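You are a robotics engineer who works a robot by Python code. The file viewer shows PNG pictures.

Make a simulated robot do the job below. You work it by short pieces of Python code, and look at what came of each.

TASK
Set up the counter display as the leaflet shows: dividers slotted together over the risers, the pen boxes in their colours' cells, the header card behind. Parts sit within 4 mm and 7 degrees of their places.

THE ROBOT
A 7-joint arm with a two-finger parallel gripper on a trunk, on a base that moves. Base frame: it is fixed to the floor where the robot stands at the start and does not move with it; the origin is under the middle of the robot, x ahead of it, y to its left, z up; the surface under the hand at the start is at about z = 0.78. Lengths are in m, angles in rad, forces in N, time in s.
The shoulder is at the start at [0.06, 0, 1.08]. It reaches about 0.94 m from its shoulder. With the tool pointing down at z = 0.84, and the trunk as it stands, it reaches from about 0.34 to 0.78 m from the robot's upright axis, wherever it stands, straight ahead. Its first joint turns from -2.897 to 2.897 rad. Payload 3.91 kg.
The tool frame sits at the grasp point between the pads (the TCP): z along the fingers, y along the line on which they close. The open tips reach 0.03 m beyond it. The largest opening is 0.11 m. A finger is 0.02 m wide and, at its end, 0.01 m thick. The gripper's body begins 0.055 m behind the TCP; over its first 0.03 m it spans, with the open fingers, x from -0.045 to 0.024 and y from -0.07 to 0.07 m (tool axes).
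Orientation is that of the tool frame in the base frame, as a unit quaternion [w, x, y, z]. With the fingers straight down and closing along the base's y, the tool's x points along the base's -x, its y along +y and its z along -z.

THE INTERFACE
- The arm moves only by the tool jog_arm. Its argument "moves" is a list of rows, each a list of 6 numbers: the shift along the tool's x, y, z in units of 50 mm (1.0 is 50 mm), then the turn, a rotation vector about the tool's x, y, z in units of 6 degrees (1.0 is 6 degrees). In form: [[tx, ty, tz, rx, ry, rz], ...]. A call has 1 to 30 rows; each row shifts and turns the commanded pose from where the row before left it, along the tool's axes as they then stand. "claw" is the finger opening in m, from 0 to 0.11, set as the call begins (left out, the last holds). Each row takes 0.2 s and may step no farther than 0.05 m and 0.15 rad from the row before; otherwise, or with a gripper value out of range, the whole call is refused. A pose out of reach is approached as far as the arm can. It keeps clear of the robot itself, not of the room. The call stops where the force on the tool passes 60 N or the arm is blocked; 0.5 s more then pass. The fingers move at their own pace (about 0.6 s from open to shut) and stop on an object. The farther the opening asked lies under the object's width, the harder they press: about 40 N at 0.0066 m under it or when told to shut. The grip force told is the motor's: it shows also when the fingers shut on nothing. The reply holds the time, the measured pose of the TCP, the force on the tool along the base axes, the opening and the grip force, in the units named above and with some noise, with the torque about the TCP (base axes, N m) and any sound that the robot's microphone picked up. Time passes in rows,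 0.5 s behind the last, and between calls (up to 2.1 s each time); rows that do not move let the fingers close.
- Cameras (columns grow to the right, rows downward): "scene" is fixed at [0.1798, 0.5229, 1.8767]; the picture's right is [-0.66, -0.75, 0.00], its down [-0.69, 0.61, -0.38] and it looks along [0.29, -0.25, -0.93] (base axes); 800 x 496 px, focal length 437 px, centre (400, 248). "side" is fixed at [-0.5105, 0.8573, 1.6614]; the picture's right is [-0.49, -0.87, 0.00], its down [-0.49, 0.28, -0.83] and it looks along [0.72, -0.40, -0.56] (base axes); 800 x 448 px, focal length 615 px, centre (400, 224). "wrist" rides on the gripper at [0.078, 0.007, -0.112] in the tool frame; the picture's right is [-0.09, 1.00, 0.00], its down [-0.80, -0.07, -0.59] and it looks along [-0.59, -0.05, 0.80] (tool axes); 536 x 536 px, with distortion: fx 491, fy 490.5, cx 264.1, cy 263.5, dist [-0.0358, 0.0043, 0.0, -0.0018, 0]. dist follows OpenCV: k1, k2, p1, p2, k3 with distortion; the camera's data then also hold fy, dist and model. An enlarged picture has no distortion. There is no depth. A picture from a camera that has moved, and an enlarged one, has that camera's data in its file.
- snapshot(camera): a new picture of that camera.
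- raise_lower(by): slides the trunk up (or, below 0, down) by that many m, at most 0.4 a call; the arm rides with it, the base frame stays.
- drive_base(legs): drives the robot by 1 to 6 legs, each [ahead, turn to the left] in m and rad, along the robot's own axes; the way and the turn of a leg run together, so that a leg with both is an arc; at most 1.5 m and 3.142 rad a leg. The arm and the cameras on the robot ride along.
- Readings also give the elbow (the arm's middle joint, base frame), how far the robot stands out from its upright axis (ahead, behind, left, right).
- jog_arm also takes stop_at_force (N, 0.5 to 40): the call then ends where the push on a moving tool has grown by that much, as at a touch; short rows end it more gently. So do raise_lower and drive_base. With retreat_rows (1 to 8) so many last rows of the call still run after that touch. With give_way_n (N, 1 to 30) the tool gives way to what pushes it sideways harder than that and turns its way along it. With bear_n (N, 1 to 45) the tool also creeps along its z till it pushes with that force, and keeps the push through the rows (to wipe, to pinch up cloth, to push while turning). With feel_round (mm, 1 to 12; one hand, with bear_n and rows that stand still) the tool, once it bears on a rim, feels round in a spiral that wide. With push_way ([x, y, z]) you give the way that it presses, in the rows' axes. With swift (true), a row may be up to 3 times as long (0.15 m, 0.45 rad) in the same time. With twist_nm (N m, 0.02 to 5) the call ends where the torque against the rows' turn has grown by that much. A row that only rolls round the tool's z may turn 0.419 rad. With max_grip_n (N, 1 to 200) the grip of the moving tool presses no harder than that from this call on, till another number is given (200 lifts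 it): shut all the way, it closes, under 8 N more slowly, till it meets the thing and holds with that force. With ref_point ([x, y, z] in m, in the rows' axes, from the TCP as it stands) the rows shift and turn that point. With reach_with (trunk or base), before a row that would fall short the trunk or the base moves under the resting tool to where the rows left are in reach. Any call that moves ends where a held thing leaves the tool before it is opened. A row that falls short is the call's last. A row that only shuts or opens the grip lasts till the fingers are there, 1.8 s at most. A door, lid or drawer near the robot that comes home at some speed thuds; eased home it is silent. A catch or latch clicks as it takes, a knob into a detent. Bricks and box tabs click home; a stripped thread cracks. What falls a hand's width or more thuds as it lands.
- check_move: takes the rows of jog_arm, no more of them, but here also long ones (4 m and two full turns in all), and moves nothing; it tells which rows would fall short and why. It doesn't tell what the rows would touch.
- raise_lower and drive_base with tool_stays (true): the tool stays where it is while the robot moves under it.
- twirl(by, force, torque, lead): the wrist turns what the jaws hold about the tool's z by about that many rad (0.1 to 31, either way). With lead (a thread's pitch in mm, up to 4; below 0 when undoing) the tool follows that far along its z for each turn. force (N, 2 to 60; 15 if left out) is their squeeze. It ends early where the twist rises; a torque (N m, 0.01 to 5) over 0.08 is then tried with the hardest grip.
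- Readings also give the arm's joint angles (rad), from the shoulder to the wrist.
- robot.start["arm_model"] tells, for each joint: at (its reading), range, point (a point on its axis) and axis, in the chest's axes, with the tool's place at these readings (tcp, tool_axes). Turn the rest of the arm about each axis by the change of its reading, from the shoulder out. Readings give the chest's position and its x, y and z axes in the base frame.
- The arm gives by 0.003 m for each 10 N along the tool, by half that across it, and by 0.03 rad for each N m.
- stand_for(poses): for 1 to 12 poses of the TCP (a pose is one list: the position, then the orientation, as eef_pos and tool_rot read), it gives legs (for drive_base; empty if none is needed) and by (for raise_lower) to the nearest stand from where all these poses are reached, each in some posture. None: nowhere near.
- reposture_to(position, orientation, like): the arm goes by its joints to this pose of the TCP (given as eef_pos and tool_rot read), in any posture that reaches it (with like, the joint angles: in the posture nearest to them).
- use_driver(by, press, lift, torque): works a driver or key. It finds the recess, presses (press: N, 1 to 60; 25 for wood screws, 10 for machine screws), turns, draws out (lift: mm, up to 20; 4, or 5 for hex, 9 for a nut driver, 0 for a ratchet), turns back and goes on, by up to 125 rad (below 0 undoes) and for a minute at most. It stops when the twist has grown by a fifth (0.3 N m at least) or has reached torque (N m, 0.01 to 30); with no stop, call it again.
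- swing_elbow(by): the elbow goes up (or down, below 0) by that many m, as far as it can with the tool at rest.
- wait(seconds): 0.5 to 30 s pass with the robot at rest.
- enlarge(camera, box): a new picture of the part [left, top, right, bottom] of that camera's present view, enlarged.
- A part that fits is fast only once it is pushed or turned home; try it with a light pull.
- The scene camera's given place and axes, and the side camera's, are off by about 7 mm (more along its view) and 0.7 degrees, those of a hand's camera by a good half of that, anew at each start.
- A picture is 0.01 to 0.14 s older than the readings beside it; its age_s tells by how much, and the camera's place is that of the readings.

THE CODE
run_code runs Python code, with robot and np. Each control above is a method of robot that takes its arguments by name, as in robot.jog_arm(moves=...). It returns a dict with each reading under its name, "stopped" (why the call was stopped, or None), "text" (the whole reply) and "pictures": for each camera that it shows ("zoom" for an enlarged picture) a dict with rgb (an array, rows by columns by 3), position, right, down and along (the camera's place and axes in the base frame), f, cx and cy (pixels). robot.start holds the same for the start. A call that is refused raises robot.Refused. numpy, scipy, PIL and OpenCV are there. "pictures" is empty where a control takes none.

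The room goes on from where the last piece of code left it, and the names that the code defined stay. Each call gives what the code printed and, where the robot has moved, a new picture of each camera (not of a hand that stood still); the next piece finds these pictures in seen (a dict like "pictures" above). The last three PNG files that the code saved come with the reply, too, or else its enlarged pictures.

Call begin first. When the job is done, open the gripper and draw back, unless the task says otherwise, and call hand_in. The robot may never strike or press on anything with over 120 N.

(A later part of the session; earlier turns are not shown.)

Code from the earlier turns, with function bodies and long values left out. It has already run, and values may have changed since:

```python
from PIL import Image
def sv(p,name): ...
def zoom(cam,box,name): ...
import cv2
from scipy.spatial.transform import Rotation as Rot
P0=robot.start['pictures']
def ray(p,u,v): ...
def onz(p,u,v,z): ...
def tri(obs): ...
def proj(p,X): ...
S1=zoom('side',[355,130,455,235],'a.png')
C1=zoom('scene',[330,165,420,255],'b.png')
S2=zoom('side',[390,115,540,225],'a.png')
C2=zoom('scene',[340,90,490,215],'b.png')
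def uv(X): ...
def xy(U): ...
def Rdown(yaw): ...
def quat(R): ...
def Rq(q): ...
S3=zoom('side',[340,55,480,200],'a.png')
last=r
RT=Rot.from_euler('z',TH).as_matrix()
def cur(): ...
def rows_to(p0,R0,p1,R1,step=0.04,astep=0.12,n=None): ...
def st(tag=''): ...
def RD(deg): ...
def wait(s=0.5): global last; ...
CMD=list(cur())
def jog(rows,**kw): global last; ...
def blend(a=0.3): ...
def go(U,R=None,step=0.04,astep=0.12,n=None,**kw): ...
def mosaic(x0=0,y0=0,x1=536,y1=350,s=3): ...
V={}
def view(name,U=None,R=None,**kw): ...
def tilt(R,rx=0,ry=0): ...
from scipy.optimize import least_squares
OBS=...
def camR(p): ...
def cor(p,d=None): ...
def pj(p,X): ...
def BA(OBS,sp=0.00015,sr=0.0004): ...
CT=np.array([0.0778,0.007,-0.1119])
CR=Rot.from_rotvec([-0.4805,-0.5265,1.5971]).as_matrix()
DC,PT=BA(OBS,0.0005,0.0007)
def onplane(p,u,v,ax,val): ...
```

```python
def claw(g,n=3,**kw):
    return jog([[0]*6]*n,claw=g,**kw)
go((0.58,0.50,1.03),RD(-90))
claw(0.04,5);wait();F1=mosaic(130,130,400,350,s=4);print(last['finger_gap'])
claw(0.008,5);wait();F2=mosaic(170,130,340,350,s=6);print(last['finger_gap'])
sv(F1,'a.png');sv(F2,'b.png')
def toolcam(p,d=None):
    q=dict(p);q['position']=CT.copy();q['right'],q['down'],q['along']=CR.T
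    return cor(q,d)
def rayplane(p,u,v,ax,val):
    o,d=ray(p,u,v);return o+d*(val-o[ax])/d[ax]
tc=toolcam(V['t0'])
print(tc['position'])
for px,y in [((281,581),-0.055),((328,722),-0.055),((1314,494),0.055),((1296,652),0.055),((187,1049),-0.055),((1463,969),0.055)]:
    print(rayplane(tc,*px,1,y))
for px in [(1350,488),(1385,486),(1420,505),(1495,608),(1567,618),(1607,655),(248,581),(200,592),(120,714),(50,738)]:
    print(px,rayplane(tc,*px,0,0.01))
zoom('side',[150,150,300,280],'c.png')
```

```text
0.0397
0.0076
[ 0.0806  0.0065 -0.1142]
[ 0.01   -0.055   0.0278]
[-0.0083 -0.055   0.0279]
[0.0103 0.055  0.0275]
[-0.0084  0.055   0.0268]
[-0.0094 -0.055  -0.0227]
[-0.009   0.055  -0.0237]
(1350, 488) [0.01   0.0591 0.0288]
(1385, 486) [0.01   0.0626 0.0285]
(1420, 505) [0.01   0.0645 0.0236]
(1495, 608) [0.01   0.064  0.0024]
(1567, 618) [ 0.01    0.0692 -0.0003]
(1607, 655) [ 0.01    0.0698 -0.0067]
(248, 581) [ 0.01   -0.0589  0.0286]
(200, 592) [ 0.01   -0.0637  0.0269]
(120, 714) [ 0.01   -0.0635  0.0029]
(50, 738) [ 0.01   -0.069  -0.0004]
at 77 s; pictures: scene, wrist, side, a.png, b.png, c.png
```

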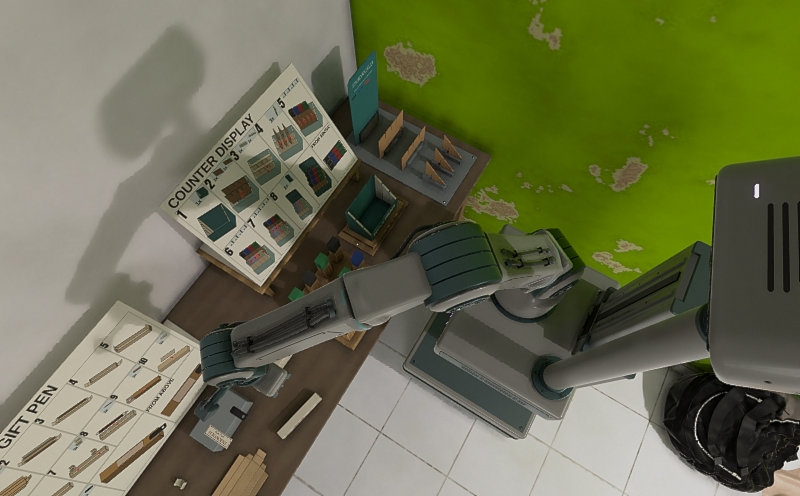

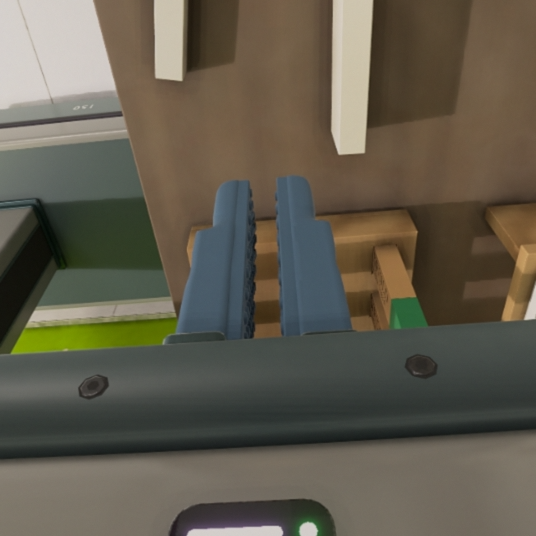

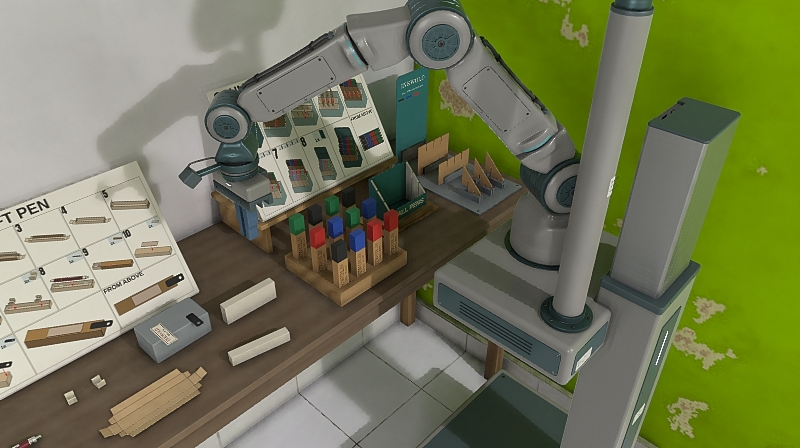

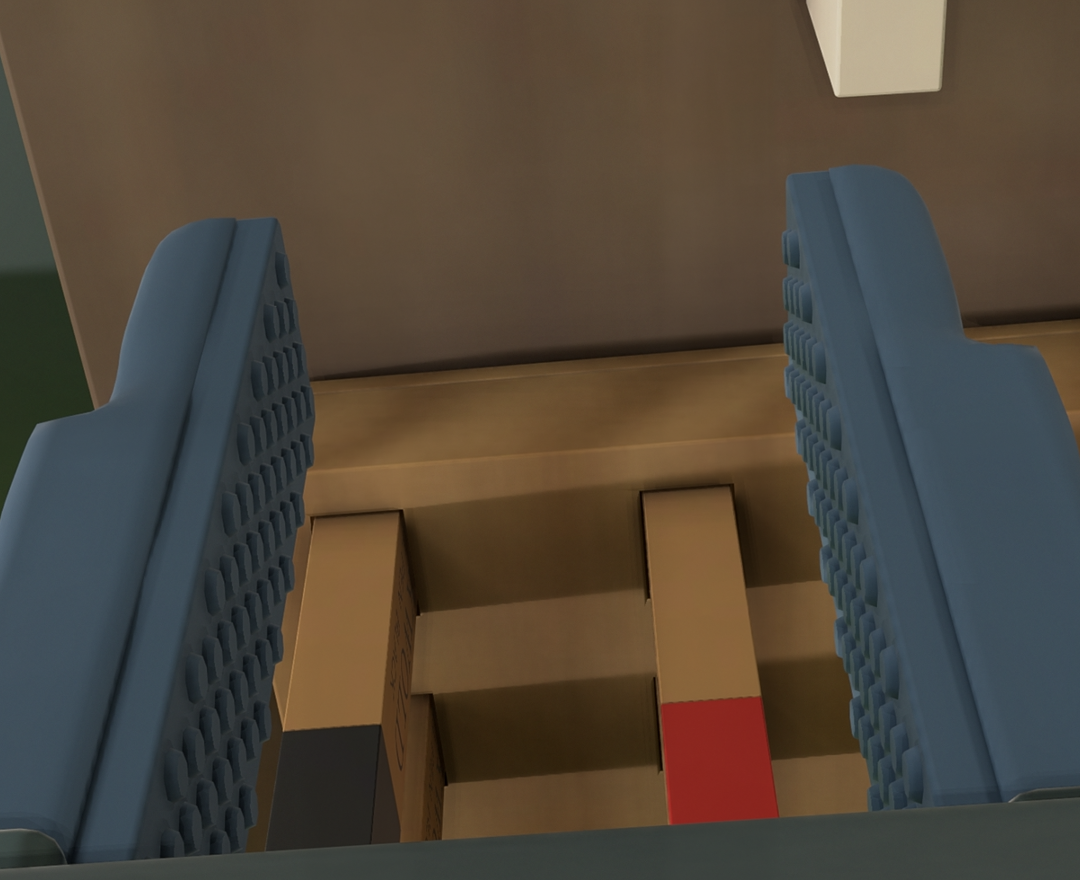

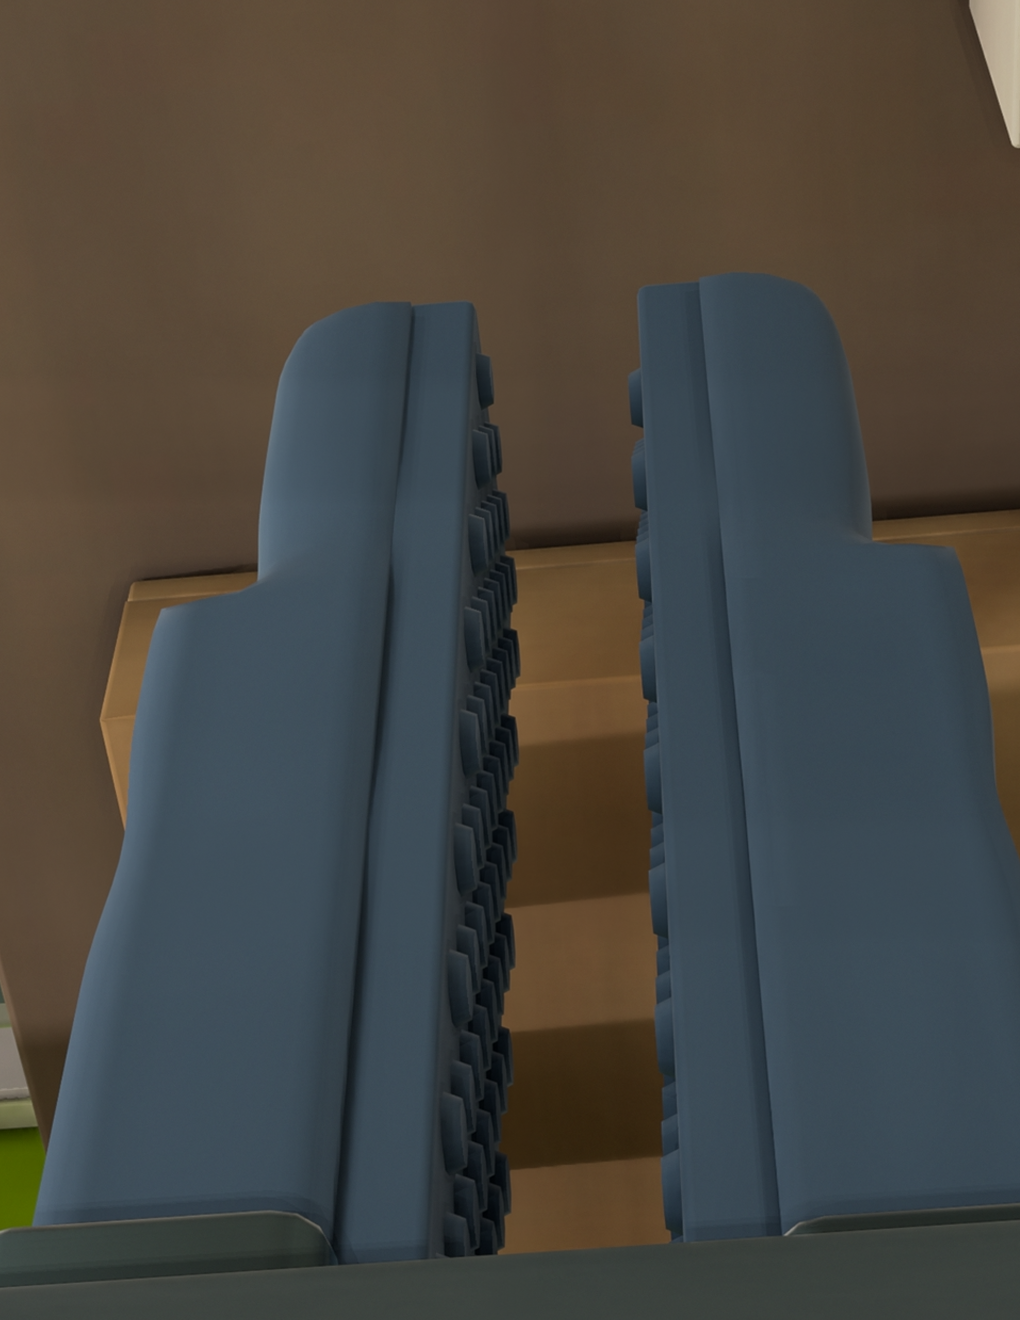

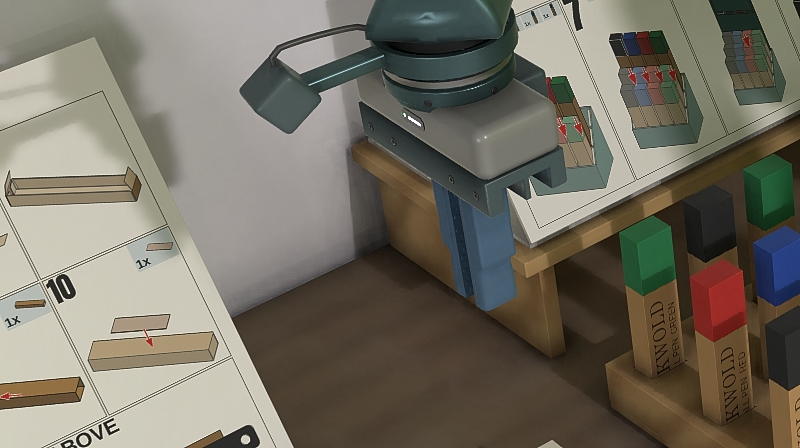

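```python
Z=robot.enlarge(camera='side',box=[150,150,300,280])['pictures']['zoom']
def pnp(obs,d0=None,sp=0.01,sr=0.015):
    def res(d): return np.concatenate([(pj(cor(p,d),X)[0]-np.array(px))/1.0 for p,px,X in obs]+[d[:3]/sp,d[3:]/sr])
    s=least_squares(res,np.zeros(6) if d0 is None else d0,x_scale=1e-3,loss='soft_l1');print('pnp',s.x*1000,'rms',np.sqrt(np.mean(s.fun[:-6]**2)));return s.x
DSIDE=pnp([(S2,(209,134),PT['TLb']),(S2,(334,73),PT['TRf']),(S2,(293,199),PT['SLb']),(S2,(417,137),PT['SRf']),(S2,(391,202),PT['D1tl']),(S2,(440,174),PT['D2tl']),(S2,(487,147),PT['D3tl']),(S2,(453,392),PT['sP']),(S1,(244,212),PT['BL']),(S1,(406,129),PT['BR']),(S1,(712,347),PT['sP']),(P0['side'],(220,305),PT['KBL']),(P0['side'],(274,283),PT['KFR'])])
DSCENE=pnp([(C2,(255,203),PT['TLb']),(C2,(353,79),PT['TRf']),(C2,(346,269),PT['SLb']),(C2,(441,143),PT['SRf']),(C2,(445,281),PT['D1tl']),(C2,(481,229),PT['D2tl']),(C2,(516,177),PT['D3tl']),(C2,(516,443),PT['sP']),(C1,(237,261),PT['BL']),(C1,(396,46),PT['BR']),(C1,(300,432),PT['sL']),(C1,(782,202),PT['sP']),(P0['scene'],(254,387),PT['KBL']),(P0['scene'],(295,350),PT['KFR'])])
p,R=cur();Zc=cor(Z,DSIDE)
for px in [(360,103),(490,183),(366,137),(493,216),(362,80),(476,150)]:
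    o,d=ray(Zc,*px);o=R.T@(o-p);d=R.T@d;print(px,o+d*(0.024-o[0])/d[0])
r3=cor(V['r3']);r0=cor(V['r0'])
print('header bottom L front',onplane(r0,1411,162,2,0.785),onplane(r0,1421,161,2,0.785))
for px in [(1022,679),(1033,686),(1089,995),(549,722),(505,1032)]: print(onplane(r3,*px,0,0.8195))
for px in [(358,77),(366,66),(449,33),(458,40)]: print('hdr top',onplane(cor(S3,DSIDE),*px,0,0.8195))
for px in [(1029,391),(1043,400),(482,440),(470,451),(745,602),(760,601),(735,680),(746,665),(761,664),(771,678),(905,590),(919,589),(588,615),(602,614)]: print('tall',px,onplane(r3,*px,0,0.7448))
```

```text
pnp [ -1.3346  -1.4183   4.1057 -14.5297   4.6573  -1.9996] rms 0.8300701959095786
pnp [-5.6414  0.7006  0.6068 -4.7521 11.0072  4.7025] rms 1.1566835857309525
(360, 103) [ 0.024   0.0505 -0.0779]
(490, 183) [ 0.024  -0.0616 -0.0809]
(366, 137) [ 0.024   0.0512 -0.0575]
(493, 216) [ 0.024  -0.0595 -0.0612]
(362, 80) [ 0.024   0.0438 -0.094 ]
(476, 150) [ 0.024  -0.0537 -0.0959]
header bottom L front [ 0.8324 -0.1429  0.785 ] [ 0.8345 -0.1429  0.785 ]
[ 0.8195 -0.1443  0.7984]
[ 0.8195 -0.1419  0.8013]
[ 0.8195 -0.1425  0.8956]
[ 0.8195 -0.2645  0.8013]
[ 0.8195 -0.2645  0.8956]
hdr top [ 0.8195 -0.1321  1.0484]
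hdr top [ 0.8195 -0.1418  1.0553]
hdr top [ 0.8195 -0.247   1.0557]
hdr top [ 0.8195 -0.2593  1.0459]
tall (1029, 391) [ 0.7448 -0.1432  0.7865]
tall (1043, 400) [ 0.7448 -0.1407  0.7905]
tall (482, 440) [ 0.7448 -0.2655  0.7876]
tall (470, 451) [ 0.7448 -0.2677  0.7916]
tall (745, 602) [ 0.7448 -0.2058  0.852 ]
tall (760, 601) [ 0.7448 -0.2029  0.8521]
tall (735, 680) [ 0.7448 -0.2074  0.8741]
tall (746, 665) [ 0.7448 -0.2055  0.8703]
tall (761, 664) [ 0.7448 -0.2027  0.8703]
tall (771, 678) [ 0.7448 -0.2009  0.8743]
tall (905, 590) [ 0.7448 -0.1751  0.8522]
tall (919, 589) [ 0.7448 -0.1724  0.8522]
tall (588, 615) [ 0.7448 -0.2362  0.8523]
tall (602, 614) [ 0.7448 -0.2335  0.8523]
at 77 s; pictures: 207_zoom.png
```

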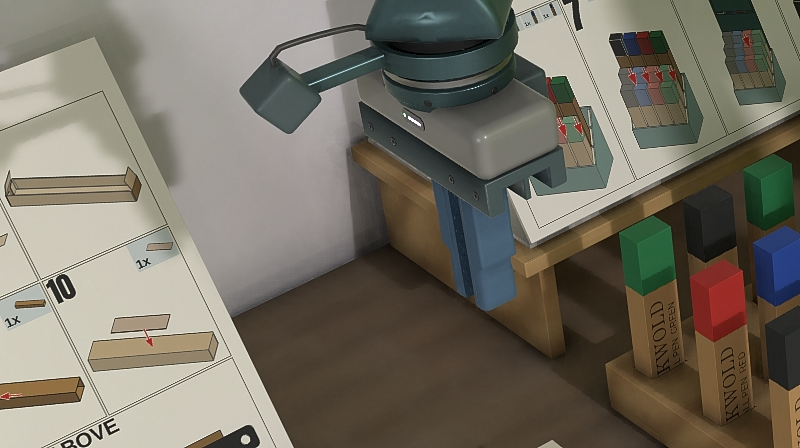

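```python
from scipy.ndimage import map_coordinates, gaussian_filter
t5=cor(V['t5'])
print('floor',[onplane(t5,*px,1,-0.0299) for px in [(742,657),(819,652),(832,650),(907,646),(917,645),(992,640)]])
def tab(p):
    "camera dict in the table frame"
    q=dict(p)
    for k in ('position','right','down','along'): q[k]=uv(p[k])
    return q
def zs(u): return 0.8343+(u-0.624)*0.995
TRAYQ=[]
for (ua,ub) in [(0.6241,0.6434),(0.6462,0.66535),(0.6681,0.68755)]:
    for va,vb in [(-0.0338,-0.0299),(0.0904,0.0943)]:
        TRAYQ.append(np.array([[ua,va,zs(ua)],[ub,va,zs(ub)],[ub,vb,zs(ub)],[ua,vb,zs(ua)]]))
def qsegs(Q):
    c=Q.mean(0);return [(Q[i],Q[(i+1)%4],c) for i in range(4)]
TRAYS=[s for Q in TRAYQ for s in qsegs(Q)]
def fit(c,segs,chan=None,rng=(14,6,3),thr=5,rot=None,prior=None,sp=0.0015,pol=1,ds=0.0012,x0=None):
    """segs: (a,b,inside point). finds the model's shift t (and turn about 'rot' centre) in c's frame"""
    im=c['rgb'].astype(np.float32)
    g=gaussian_filter(im[...,0] if chan is None else chan(im),1.0)
    P=[];D=[];I=[]
    for a,b,ins in segs:
        n=max(3,int(np.linalg.norm(b-a)/ds))
        for t in np.linspace(0.15,0.85,n) if n<6 else np.linspace(0.07,0.93,n): P.append(a+(b-a)*t);D.append((b-a)/np.linalg.norm(b-a));I.append(ins)
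    P,D,I=map(np.array,(P,D,I));x=np.zeros(6) if x0 is None else np.array(x0,float)
    if prior is None: prior=[sp]*3+([0.01]*3 if rot is not None else [1e-7]*3)
    prior=np.array(prior);cen=P.mean(0) if rot is None else np.array(rot)
    def T(x,X): return Rot.from_rotvec(x[3:]).apply(X-cen)+cen+x[:3]
    H,W=g.shape
    for R_ in rng:
        a=pj(c,T(x,P));t=pj(c,T(x,P+D*1e-4))-a;t/=np.linalg.norm(t,axis=1)[:,None];n=np.stack([-t[:,1],t[:,0]],1)
        n*=np.sign(np.sum(n*(pj(c,T(x,I))-a),1))[:,None]
        s=np.arange(-R_,R_+.01,0.25)
        S=a[:,None]+n[:,None]*s[None,:,None]
        pr=sum(map_coordinates(g,[S[...,1]+k*t[:,None,1],S[...,0]+k*t[:,None,0]],order=1,mode='nearest') for k in (-1.5,0,1.5))/3
        gr=np.gradient(gaussian_filter(pr,(0,2),mode='nearest'),0.25,axis=1);gr=gr*pol if pol else abs(gr)
        k=gr.argmax(1);ok=(gr.max(1)>thr)&(k>0)&(k<len(s)-1)&(a[:,0]>3)&(a[:,0]<W-3)&(a[:,1]>3)&(a[:,1]<H-3)
        E=a+n*s[k][:,None]
        if ok.sum()<5: print('fit: too few');return x,0,99
        def res(x): return np.r_[np.sum((pj(c,T(x,P[ok]))-E[ok])*n[ok],1)/1.0,x/prior]
        so=least_squares(res,x,x_scale=np.minimum(prior,1e-3),loss='cauchy',f_scale=max(1.0,R_/5));x=so.x
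    r=so.fun[:-6];return x,int((abs(r)<1.5).sum()),float(np.median(abs(r)))
def overlay(c,segs,name,t=(0,0,0),crop=None,scale=1,col=(255,0,255)):
    im=c['rgb'].copy()
    for s in segs:
        a,b=pj(c,np.array([s[0],s[1]])+np.array(t))
        cv2.line(im,tuple(int(round(x*16)) for x in a),tuple(int(round(x*16)) for x in b),col,1,cv2.LINE_AA,4)
    if crop: im=im[crop[1]:crop[3],crop[0]:crop[2]]
    if scale!=1: im=cv2.resize(im,None,fx=scale,fy=scale,interpolation=cv2.INTER_AREA if scale<1 else cv2.INTER_CUBIC)
    Image.fromarray(im).save(name)
for k in ['t0','t1','t2','t3','t4','t5']:
    x,n,m=fit(tab(cor(V[k])),TRAYS);print(k,x[:3]*1000,n,m)
def fine(U,R,tol=0.0004,atol=0.003,it=6,mask=(1,1,1),gain=0.6):
    for i in range(it):
        wait(0.6);p,Rm=cur();e=(np.array(U)-uv(p))*np.array(mask);ev=Rot.from_matrix(R@Rm.T).as_rotvec()
        if abs(e).max()<tol and abs(ev).max()<atol: return True
        dp=gain*np.clip(e,-0.002,0.002)*(abs(e)>tol/2);dr=gain*np.clip(ev,-0.01,0.01)*(abs(ev)>atol/2)
        go(uv(CMD[0])+dp,Rot.from_rotvec(dr).as_matrix()@CMD[1])
    return False
go((0.58,0.15,1.04),RD(-90),claw=0.03);go((0.65,-0.19,1.02),RD(-90));go((0.7457,-0.2044,0.98),RD(-90));go((0.7457,-0.2044,0.925),RD(-90),step=0.02)
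st();print(fine((0.7457,-0.2044,0.925),RD(-90)));st();print(uv(CMD[0]))
V['g0']=mosaic(130,0,400,350)
def plate(u,v0,v1,z0,z1,t=0.002):
    c=np.array([[u+a*t/2,v,z] for a in (-1,1) for v,z in ((v0,z0),(v1,z0),(v1,z1),(v0,z1))])
    return [(c[i+k],c[(i+1)%4+k],c.mean(0)) for k in (0,4) for i in range(4)]+[(c[i],c[i+4],c.mean(0)) for i in range(4)]
overlay(tab(cor(V['g0'])),plate(0.7457,-0.2678,-0.141,0.7865,0.8736),'a.png')
```

```text
floor [array([ 0.6232, -0.0299,  0.7891]), array([ 0.643 , -0.0299,  0.7895]), array([ 0.6464, -0.0299,  0.789 ]), array([ 0.6655, -0.0299,  0.7899]), array([ 0.6681, -0.0299,  0.7898]), array([ 0.6871, -0.0299,  0.7902])]
t0 [ 0.0496 -0.789  -0.149 ] 272 0.3957321527593382
t1 [-0.6505 -0.2     0.2142] 291 0.4969495564736032
t2 [ 0.3045  0.1994 -0.2043] 292 0.49493741617679654
t3 [ 0.6928  0.401  -1.1676] 298 0.49759523588945753
t4 [ 0.4365 -0.0886  0.2681] 240 0.25136860565033303
t5 [-0.2262 -0.126  -0.286 ] 270 0.7169169333346885
 U [ 0.7455 -0.2057  0.9239] yaw -90.01 z [ 0.0004  0.0028 -1.    ] F [ 0.0956 -0.0292 -0.3   ] gap 0.0301 grip 0.1
False
 U [ 0.7464 -0.2032  0.9251] yaw -89.59 z [ 0.0092 -0.0056 -0.9999] F [-0.8899  0.1675 -0.1   ] gap 0.0301 grip 0.1
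[ 0.7468 -0.203   0.9248]
at 91 s; pictures: scene, wrist, side, a.png
```

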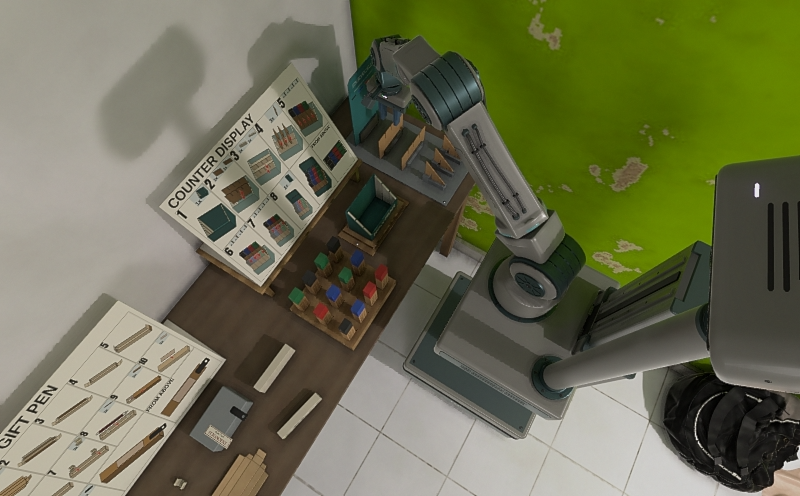

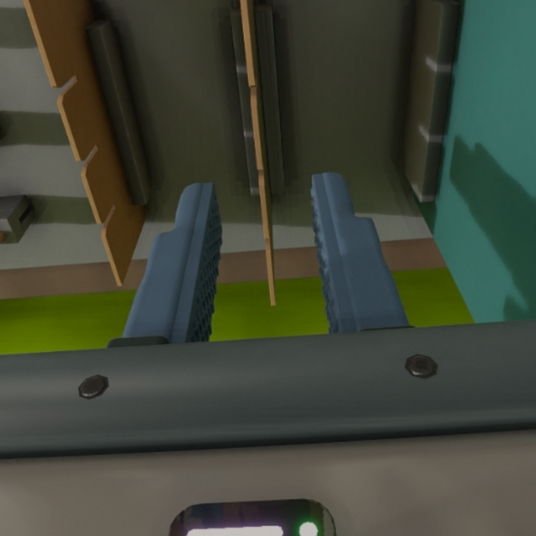

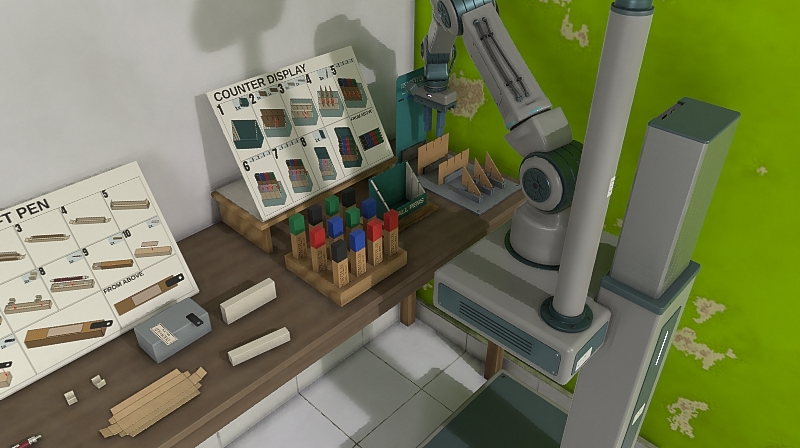

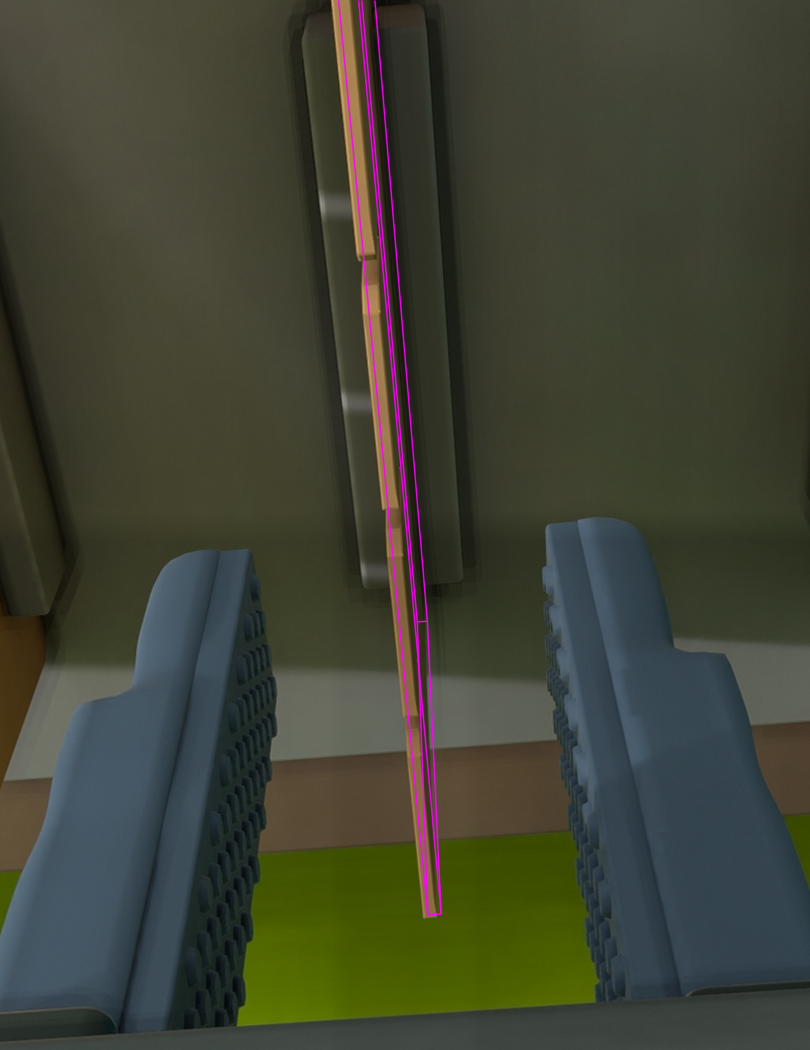

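```python
def err():
    p,R=cur();return np.r_[uv(p-CMD[0])*1000,RT.T@Rot.from_matrix(R@CMD[1].T).as_rotvec()*1000]
def path(poses,**kw):
    rows=[];p,R=CMD
    for p1,R1 in poses: rows+=rows_to(p,R,p1,R1);p,R=p1,R1
    return jog(rows,**kw)
def dither(at=(0.002,0.002,0.001),ar=(0.012,0.012,0.012),n=8):
    p,R=CMD;ps=[]
    for i in range(n):
        k=(1-i/n)*(-1)**i
        ps+=[(p+xy(np.array(at)*k),Rot.from_rotvec(RT@np.array(ar)*k).as_matrix()@R)]*2
    return path(ps+[(p,R)])
go((0.70,-0.19,0.99),RD(-90));print(err());wait(1);print(err());wait(2);print(err())
for i in range(3):
    dither();print('d',err());wait(1);print('  ',err())
for i in range(6):
    go(uv(CMD[0])-[0,0,0.005]);print('down',err(),last['joint angles'])
for i in range(3):
    dither((0.001,0.001,0),(-0.012,0.012,-0.012));print('d',err());wait(1);print('  ',err())
for i in range(3):
    go(uv(CMD[0])-[0,0,0.005],stop_at_force=3);print('downF',err(),last['joint angles'])
```

```text
[-1.0996 -0.9838 -0.3    -0.418  -2.7967 -0.1146]
[-1.5485 -0.742   0.1     2.7967 -0.418  -0.1146]
[-1.5485 -0.742   0.1     2.7967 -0.418  -0.1146]
d [-1.6497 -1.7567  1.4     6.7869 -2.4448  1.4936]
   [-1.6204 -1.6611  1.4     6.7869 -2.4448  1.4936]
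d [-1.9816 -1.1324 -0.     -1.6077 -1.1896 -2.9119]
   [-2.0773 -1.1032 -0.1    -1.6077 -1.1896 -2.9119]
d [-0.7993 -0.3436  1.3     5.5968 -0.8364  1.4936]
   [-0.7993 -0.3436  1.3     5.5968 -0.8364  1.4936]
down [-1.2933  0.4348 -0.1     6.015   1.962   1.4936] [0.124, 0.606, -0.482, 1.698, 0.344, 0.927, 0.827]
down [-2.1034  1.2054  0.2     7.1993  0.3534  2.6816] [0.126, 0.613, -0.478, 1.702, 0.347, 0.915, 0.824]
down [-1.6917  1.184   0.3     7.1993  0.3534  2.6816] [0.129, 0.621, -0.475, 1.705, 0.353, 0.904, 0.82]
down [-1.6972  0.14    0.6     8.3952 -1.2547  1.4936] [0.133, 0.628, -0.471, 1.709, 0.356, 0.895, 0.817]
down [-1.1898  0.0895 -0.1     5.5968 -0.8364  1.4936] [0.134, 0.637, -0.468, 1.71, 0.361, 0.883, 0.813]
down [-1.8086  0.8015 -0.      5.5968 -0.8364  1.4936] [0.138, 0.644, -0.464, 1.714, 0.365, 0.873, 0.81]
d [-2.0955  0.8892 -1.      0.7717 -4.4058  4.2911]
   [-2.1248  0.7936 -1.      0.7717 -4.4058  4.2911]
d [-2.2496  0.7272 -0.5     0.7717 -4.4058  4.2911]
   [-2.2789  0.6316 -0.5     0.7717 -4.4058  4.2911]
d [-1.9707  0.9556 -0.8    -2.7967  0.418  -0.1146]
   [-1.9414  1.0513 -0.8    -2.7967  0.418  -0.1146]
downF [-1.9256  0.419  -0.6    -3.9861  2.0253 -0.1146] [0.134, 0.649, -0.464, 1.723, 0.361, 0.857, 0.819]
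downF [-2.1223 -0.5665  1.2    -3.9861  2.0253 -0.1146] [0.138, 0.654, -0.461, 1.726, 0.365, 0.845, 0.813]
downF [-2.8795 -0.6488  0.2    -3.9861  2.0253 -0.1146] [0.14, 0.663, -0.457, 1.728, 0.37, 0.836, 0.812]
at 127 s; pictures: scene, wrist, side
```

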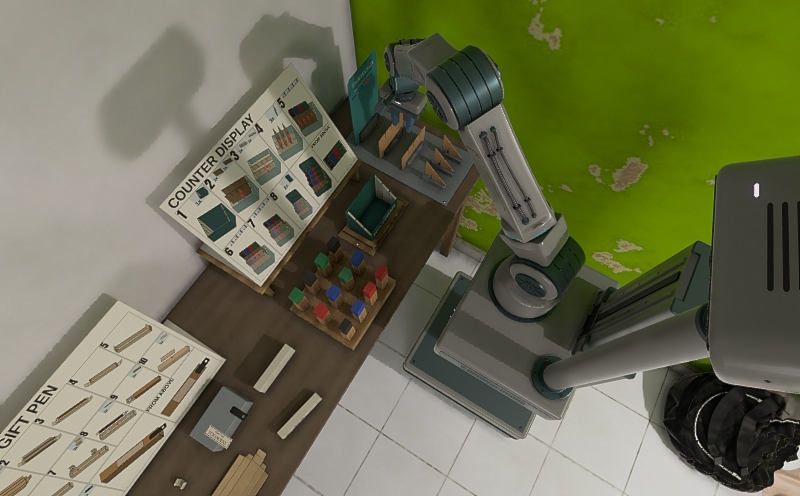

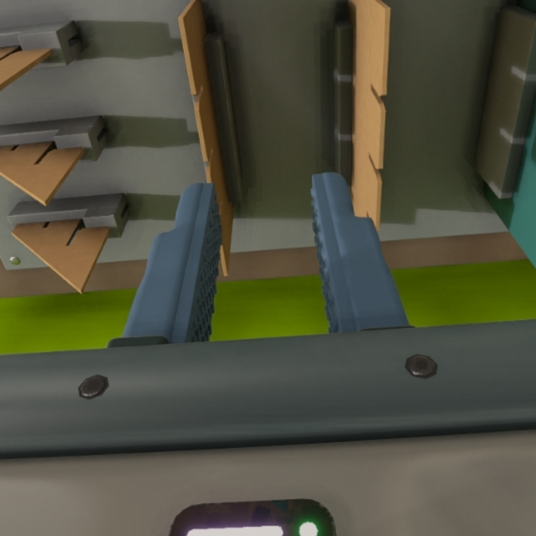

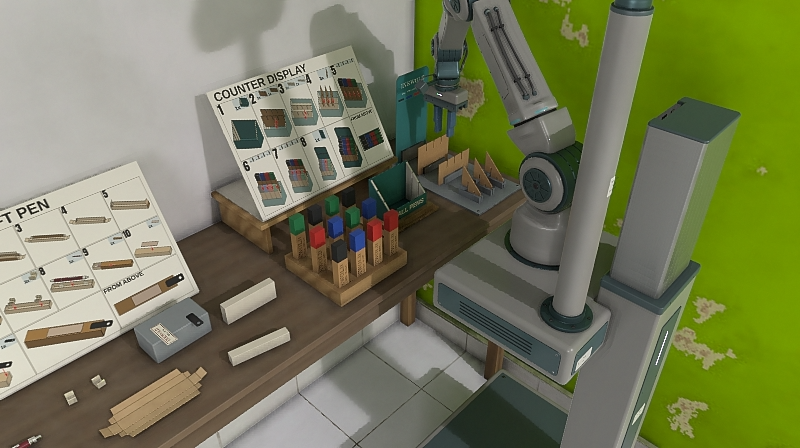

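```python
go((0.68,-0.15,1.02),RD(-90));go((0.655,0.075,1.02),RD(-90))
def cmdcam(p,pose):
    q=dict(p);q['position']=pose[0]+pose[1]@CT;q['right'],q['down'],q['along']=(pose[1]@CR).T;return cor(q)
def truepose(c,x,cen):
    "c: table-frame corrected camera; x: model shift/turn. returns tool pose in tray-model frame"
    Rx=Rot.from_rotvec(x[3:]).as_matrix()
    pc=Rx.T@(c['position']-cen-x[:3])+cen;Rc=Rx.T@camR(c)
    tc=toolcam(c);Rt=Rc@camR(tc).T
    return pc-Rt@tc['position'],Rt
CEN=np.array([0.656,0.03,0.866])
LOG=[]
for i in range(10):
    go(uv(CMD[0])+([0,0,-0.004] if i<7 else [0.0007,0,0]));wait(0.6)
    z=robot.enlarge(camera='wrist',box=[130,10,460,340])['pictures']['zoom'];c=tab(cor(z))
    x,n,m=fit(c,TRAYS,rng=(7,4,2),rot=CEN,prior=[0.002]*3+[0.01]*3)
    pt,Rt=truepose(c,x,CEN);p,R=cur();pg,Rg=truepose(c,np.zeros(6),CEN)
    rv=lambda A:Rot.from_matrix(A@(RT.T@CMD[1]).T).as_rotvec()*1000
    print(i,n,'true',np.round((pt-uv(CMD[0]))*1000,2),np.round(rv(Rt),1),'cam',np.round((pg-uv(CMD[0]))*1000,2),np.round(rv(Rg),1),'eef',np.round(err(),1))
overlay(c,TRAYS,'a.png',x[:3])
```

```text
0 271 true [-1.09 -0.32  1.43] [-1.   0.3 -2.6] cam [-1.65 -1.06  0.38] [ 1.7  1.8 -2.9] eef [-2.  -1.2  2.3  1.6  1.2 -2.9]
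1 277 true [-1.03 -0.19  1.45] [-0.9  0.3 -2.5] cam [-1.05 -0.74  1.1 ] [ 1.5  2.1 -1.5] eef [-1.3  0.1  2.2  1.6  1.2 -2.9]
2 278 true [-0.98 -0.16  1.35] [-0.8  0.1 -2.5] cam [-2.17 -0.14  0.38] [ 1.6  0.3 -3.4] eef [-2.7 -1.2  1.6  0.4  2.8 -1.3]
3 278 true [-0.85 -0.01  0.98] [-0.6  0.  -2.5] cam [-0.97 -0.53  1.02] [ 1.1  0.7 -0.9] eef [-2.3 -0.9  0.5  4.4  0.8 -0.1]
4 277 true [-0.78  0.06  0.83] [-0.7  0.3 -2.6] cam [-0.41 -0.53  1.01] [ 1.5  2.9 -1.1] eef [-1.7  0.7  1.   1.6  1.2 -2.9]
5 278 true [-0.72  0.15  0.74] [-0.8  0.3 -2.6] cam [-1.15 -0.59 -1.06] [ 2.1  0.3 -2.9] eef [-2.  -0.3  1.4  1.6  1.2 -2.9]
6 279 true [-0.59  0.27  0.68] [-0.7  0.6 -2.6] cam [-1.22  0.75 -0.04] [ 0.8  3.3 -2.7] eef [-1.9 -1.1  0.4  1.6  1.2 -2.9]
7 277 true [-1.27  0.3   0.64] [-0.9  0.5 -2.6] cam [-1.91  0.75 -0.04] [ 0.8  3.3 -2.6] eef [-2.5 -1.   0.5  1.6  1.2 -2.9]
8 280 true [-1.12  0.23  0.76] [-0.4  0.7 -2.4] cam [-1.61  0.77  0.55] [ 1.9  0.4 -2.9] eef [-2.1 -0.2  0.4  1.6  1.2 -2.9]
9 278 true [-1.85  0.23  0.68] [-0.7  0.5 -2.4] cam [-2.3   0.77  0.45] [ 1.9  0.4 -2.8] eef [-2.8 -0.2  0.4  1.6  1.2 -2.9]
at 141 s; pictures: scene, wrist, side, a.png
```

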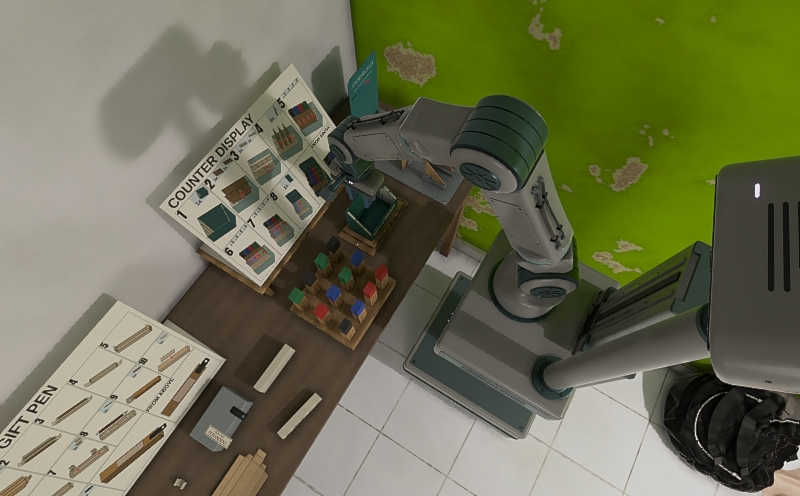

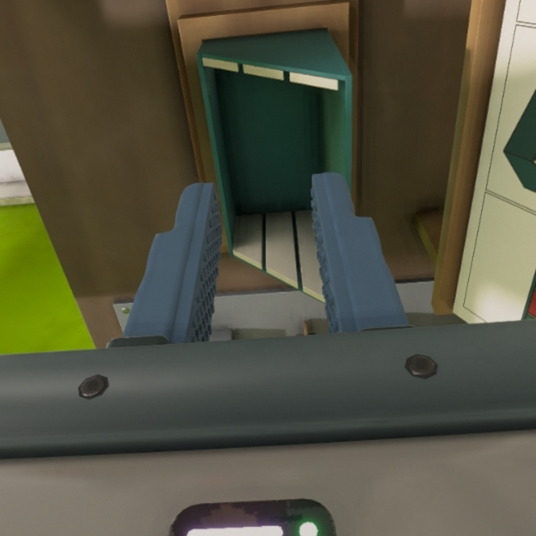

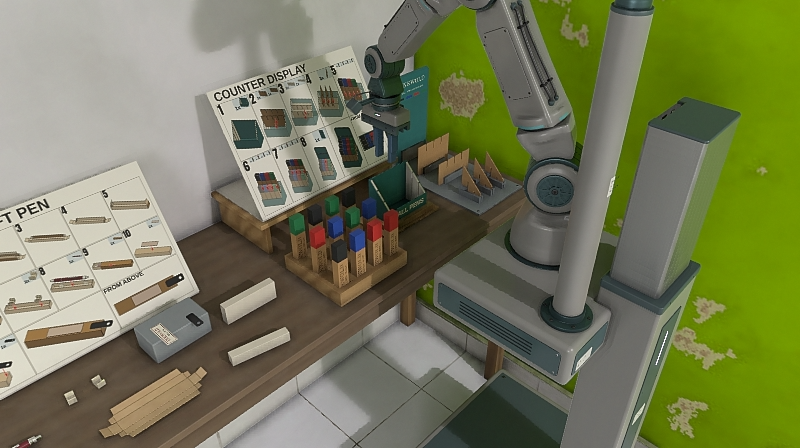

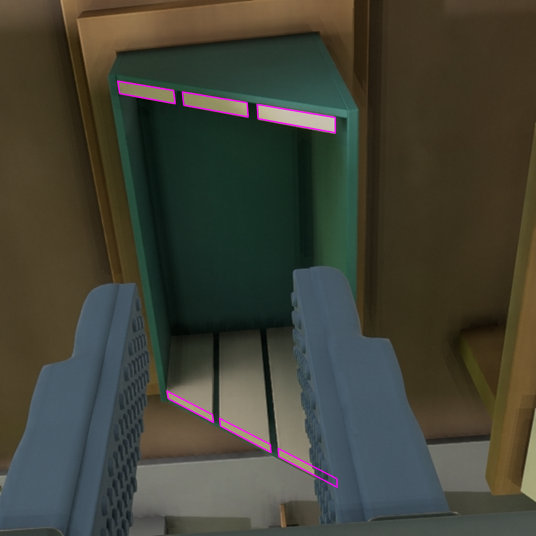

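```python
CAL=[]
def calshot(U,R):
    go(U,R,claw=0.11);wait(0.8)
    z=mosaic(90,0,450,345,s=3);c=tab(cor(z))
    x,n,m=fit(c,TRAYS,rng=(16,8,4,2),rot=CEN,prior=[0.002]*3+[0.01]*3)
    pt,Rt=truepose(c,x,CEN)
    CAL.append(dict(c=c,x=x,cmd=(uv(CMD[0]),RT.T@CMD[1]),true=(pt,Rt),eef=(uv(cur()[0]),RT.T@cur()[1]),n=n))
    print(n,round(m,2),np.round((pt-uv(CMD[0]))*1000,2),np.round(Rot.from_matrix(Rt@(RT.T@CMD[1]).T).as_rotvec()*1000,1),np.round(err(),1))
def lookpose(R,d=0.21,off=(0.0,-0.2)):
    # tool position that puts the tray's middle at that place in the picture
    Rc=R@CR;dirc=Rc@np.array([off[0],off[1],1.0])
    return uv(xy(CEN)-dirc*d-R@CT)
for yaw,rx,ry,d in [(-90,0,0,0.235),(-90,0,18,0.23),(-90,-15,5,0.24),(-60,0,0,0.24),(-30,15,10,0.24),(0,0,20,0.23),(0,0,0,0.24),(0,-18,0,0.25),(0,18,0,0.25),(45,0,0,0.24),(90,0,0,0.235),(90,15,5,0.24),(90,0,18,0.23),(30,0,10,0.23),(-40,0,5,0.27),(-90,0,0,0.235)]:
    R=tilt(RD(yaw),rx,ry);U=lookpose(R,d)
    tip=U+uv(R[:,2])*0.03
    assert tip[2]>0.925 and U[0]<0.68,(U,tip)
    print(yaw,rx,ry,np.round(U,3),end=' ');calshot(U,R)
```

```text
-90 0 0 [0.658 0.054 0.971] 300 0.77 [-1.17  0.86  0.45] [-0.2  4.2 -3. ] [-3.8  0.6  1.2  2.4  6.8 -2.9]
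-90 0 18 [0.658 0.019 0.968] 286 0.49 [-1.29  0.16  1.42] [ 0.7 -4.3 -1. ] [-2.1  0.3  1.5  2.2 -5.4 -1.6]
-90 -15 5 [0.63  0.046 0.974] 299 0.76 [-0.87  0.18  1.15] [ 0.7 -4.9 -0. ] [-2.4 -0.1  1.8  3.7 -2.9  0.4]
-60 0 0 [0.645 0.053 0.976] 299 0.77 [-2.12 -0.01  0.53] [ 1.2 -3.6 -0.2] [-2.6 -1.   0.5  3.1 -2.5 -1.2]
-30 15 10 [0.666 0.06  0.974] 273 0.73 [-1.53  0.13  0.56] [-2.8  0.4 -1.9] [-2.9  0.6  1.4 -2.   2.5 -2.4]
0 0 20 [0.67  0.032 0.968] 293 0.49 [-1.89 -0.62  0.72] [ 5.3 -1.2 -2.1] [-3.3 -0.8  0.4  3.1  0.  -1.7]
0 0 0 [0.63  0.032 0.976] 277 0.51 [-1.56 -1.02  0.43] [5.1 1.8 1.4] [-3.6 -0.8  0.1  2.3  1.7 -3.6]
0 -18 0 [ 0.626 -0.004  0.98 ] 293 0.46 [-0.4  -0.31  0.3 ] [ 5.2 -2.7  3.9] [-2.3 -0.2  1.7 -2.1 -3.9 -0.7]
0 18 0 [0.626 0.069 0.978] 299 0.75 [-2.08 -0.46  0.1 ] [ 2.6 -3.3  0.1] [-2.4 -0.8 -0.2  5.4 -0.6  0.1]
45 0 0 [0.636 0.014 0.976] 295 0.49 [-1.25 -0.82  0.02] [ 5.6 -2.8  1.6] [-2.6 -0.3  2.   1.  -3.9  0.1]
90 0 0 [0.654 0.006 0.971] 298 0.5 [-1.27 -0.56 -0.25] [ 3.3  4.6 -4.4] [-4.   0.1 -0.8  2.   4.  -5.7]
90 15 5 [0.625 0.014 0.973] 295 0.5 [-1.22 -0.47 -0.47] [ 7.2 -0.1  3.4] [-2.7  0.3 -0.2  1.7 -0.8  3.1]
90 0 18 [0.654 0.041 0.968] 277 0.48 [-1.3   0.28  0.86] [-0.9 -1.4 -0.8] [-1.6  0.3  1.7 -2.5 -4.6 -1.2]
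30 0 10 [0.652 0.03  0.969] 275 0.5 [-1.28 -0.82 -0.37] [ 5.  -1.2  3.3] [-3.3  0.4  0.4  1.7 -1.7 -0.8]
-40 0 5 [0.638 0.05  1.006] 297 0.51 [-2.03 -0.12 -0.13] [-0.5 -0.4 -0.5] [-3.3 -0.2  0.2 -0.2  2.9 -3.5]
-90 0 0 [0.658 0.054 0.971] 300 0.76 [-0.9   0.24  0.05] [-2.2  3.7  2.5] [-2.7 -0.4 -0.1  0.8  5.6  4.3]
at 177 s; pictures: scene, wrist, side, 412_zoom.png, 413_zoom.png, 414_zoom.png
```

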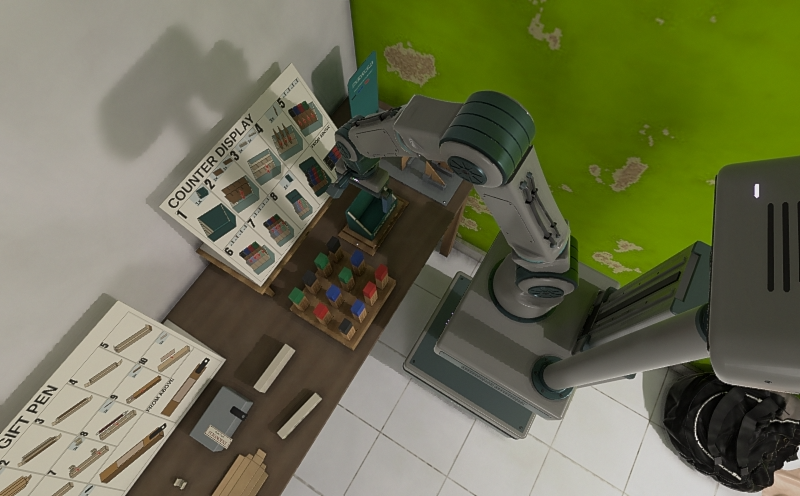

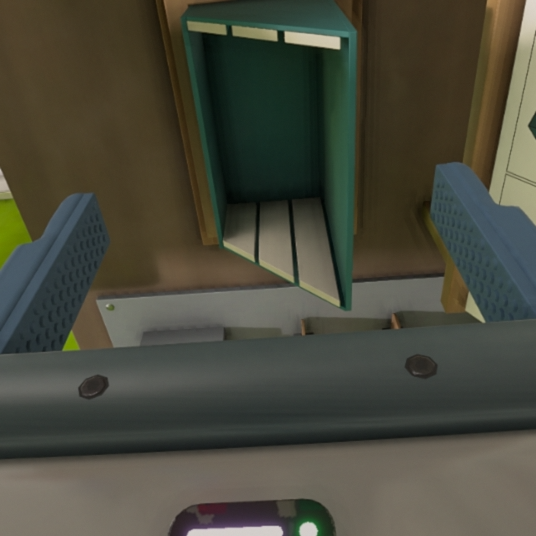

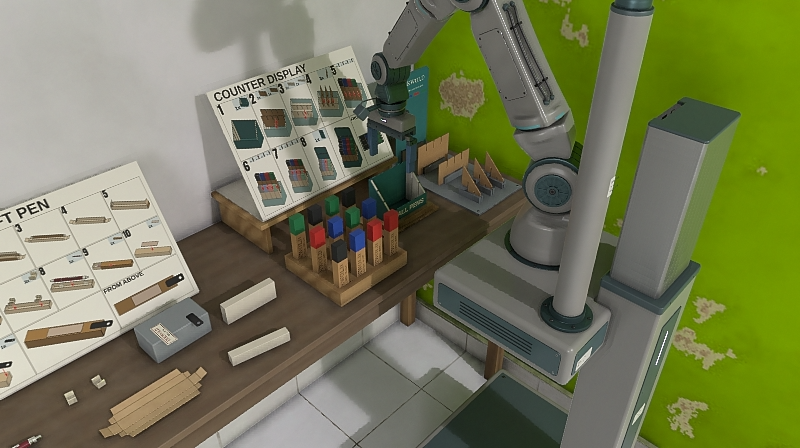

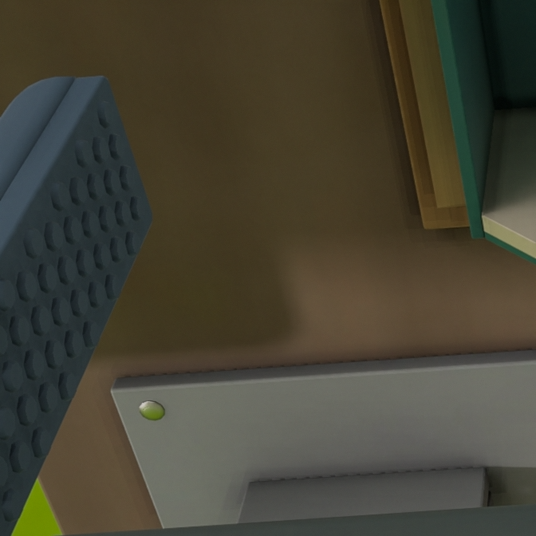

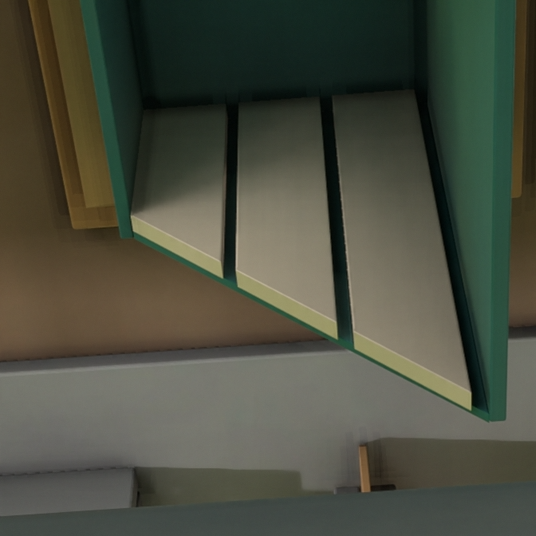

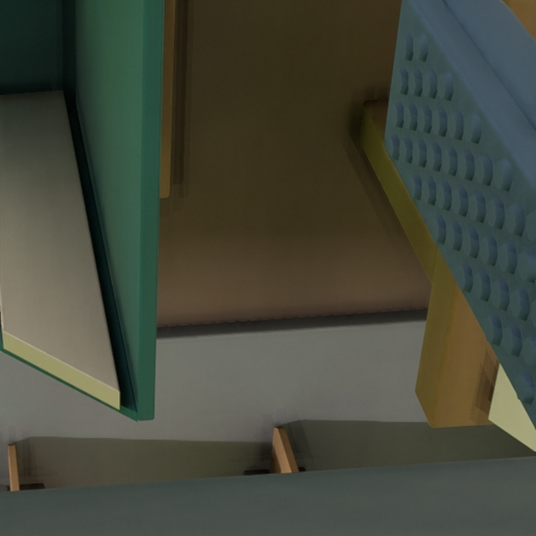

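```python
def he(x):
    out=[]
    for k in CAL:
        pt,Rt=k['true'];p2=pt+Rt@x[:3];R2=Rt@Rot.from_rotvec(x[3:6]).as_matrix()
        pg,Rg=truepose(k['c'],np.zeros(6),CEN)
        for (pm,Rm),w,s,sr in ((k['eef'],x[6:12],5e-4,2e-3),((pg,Rg),x[12:18],5e-4,1.2e-3),(k['cmd'],x[18:24],4e-4,3.3e-3)):
            W=Rot.from_rotvec(w[3:]).as_matrix()
            out+=[(W@(p2-CEN)+CEN+w[:3]-pm)/s,Rot.from_matrix(W@R2@Rm.T).as_rotvec()/sr]
    return np.concatenate(out)
s=least_squares(he,np.zeros(24),x_scale=1e-3);print((s.x*1000).reshape(4,6),np.sqrt(np.diag(np.linalg.inv(s.jac.T@s.jac)))[:6]*1000,np.sqrt(np.mean(s.fun**2)))
# fold into the camera correction
tc=toolcam(V['t0']);Rd=Rot.from_rotvec(s.x[3:6]).as_matrix()
pc=Rd.T@(tc['position']-s.x[:3]);Rc=Rd.T@camR(tc)
DC2=np.r_[CR.T@(pc-CT),Rot.from_matrix(CR.T@Rc).as_rotvec()];print(DC*1000,DC2*1000,pc)
for d in (DC,DC2):
    print('--')
    for p,pl,pr,g in [(V['t0'],(281,581),(1314,494),0.11),(F1,(277,219),(788,175),0.0397),(F2,(473,303),(639,286),0.0076)]:
        tc=toolcam(p,d);print(rayplane(tc,*pl,0,0.0095),rayplane(tc,*pr,0,0.0095),g/2)
```

```text
[[-0.3753  0.115   0.6916  1.1718  1.7742 -4.0809]
 [-1.6157 -0.0562  1.1089 -0.5405 -0.4648 -5.306 ]
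 [-0.3928  0.0514  0.4525  0.2293 -0.3632 -5.1722]
 [ 1.2018 -0.0633  0.3896 -1.9839 -0.1719 -4.4067]] [0.0854 0.0771 0.334  0.3116 0.281  1.1435] 1.1170292235474715
[-0.6963 -0.8083 -3.4737  3.1461  1.3633  3.6594] [-0.6648 -0.9267 -4.2517  1.4809  0.0128  7.731 ] [ 0.0811  0.0066 -0.1148]
--
[ 0.0095 -0.0555  0.0289] [0.0095 0.0555 0.0291] 0.055
[ 0.0095 -0.0206  0.029 ] [0.0095 0.0206 0.0292] 0.01985
[ 0.0095 -0.0045  0.0291] [0.0095 0.0045 0.0294] 0.0038
--
[ 0.0095 -0.056   0.0294] [0.0095 0.0556 0.0285] 0.055
[ 0.0095 -0.0208  0.0292] [0.0095 0.0206 0.029 ] 0.01985
[ 0.0095 -0.0046  0.0291] [0.0095 0.0044 0.0294] 0.0038
at 177 s; pictures: none, as the robot has not moved
```

```python
BIAS=xy([0.0015,0.0,-0.0004])
def cur(): return np.array(last['eef_pos'],float)+BIAS,Rq(last['tool_rot'])
NB=[3]
def sync():
    NB[0]+=1;blend(max(1/NB[0],0.15))
_jog=jog
def jog(rows,**kw):
    r=_jog(rows,**kw)
    if r['stopped']: NB[0]=1
    return r
def gos(U,R=None,**kw):
    r=go(U,R,**kw)
    if not r['stopped']: sync()
    return r
def rel(d,**kw): return go(uv(CMD[0])+np.array(d),**kw)
def fmean(s=1.0):
    r=wait(s);return RT.T@np.array(r['mean force'])
CMD[0]=CMD[0]+xy([-0.0012,0,0.0005])
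gos((0.655,0.04,1.02),RD(-90),claw=0.016);gos((0.66,-0.17,1.02),RD(-90));gos((0.7455,-0.1824,0.98),RD(-90));gos((0.7455,-0.1824,0.93),RD(-90),step=0.02);print(err())
gos((0.7455,-0.1824,0.91),RD(-90),step=0.01);print(err())
f0=fmean();print(f0)
go((0.7455,-0.1824,0.8856),RD(-90),step=0.005,stop_at_force=4);st();print(fmean()-f0)
V['g1']=mosaic(170,0,360,350)
overlay(tab(cor(V['g1'])),plate(0.7457,-0.2678,-0.141,0.7865,0.8736),'a.png')
```

```text
[-1.2088  0.4633 -0.     -3.745  -0.656  -4.8539]
[ 0.9046 -0.1829  1.105  -3.745  -0.656  -4.8539]
[ 0.055   0.0773 -0.03  ]
 U [ 0.7445 -0.1816  0.8866] yaw -89.75 z [-0.0004 -0.0028 -1.    ] F [-0.0213 -0.4118 -0.4   ] gap 0.0156 grip 0.1
[ 0.1081 -0.0226  0.36  ]
at 186 s; pictures: scene, wrist, side, a.png
```

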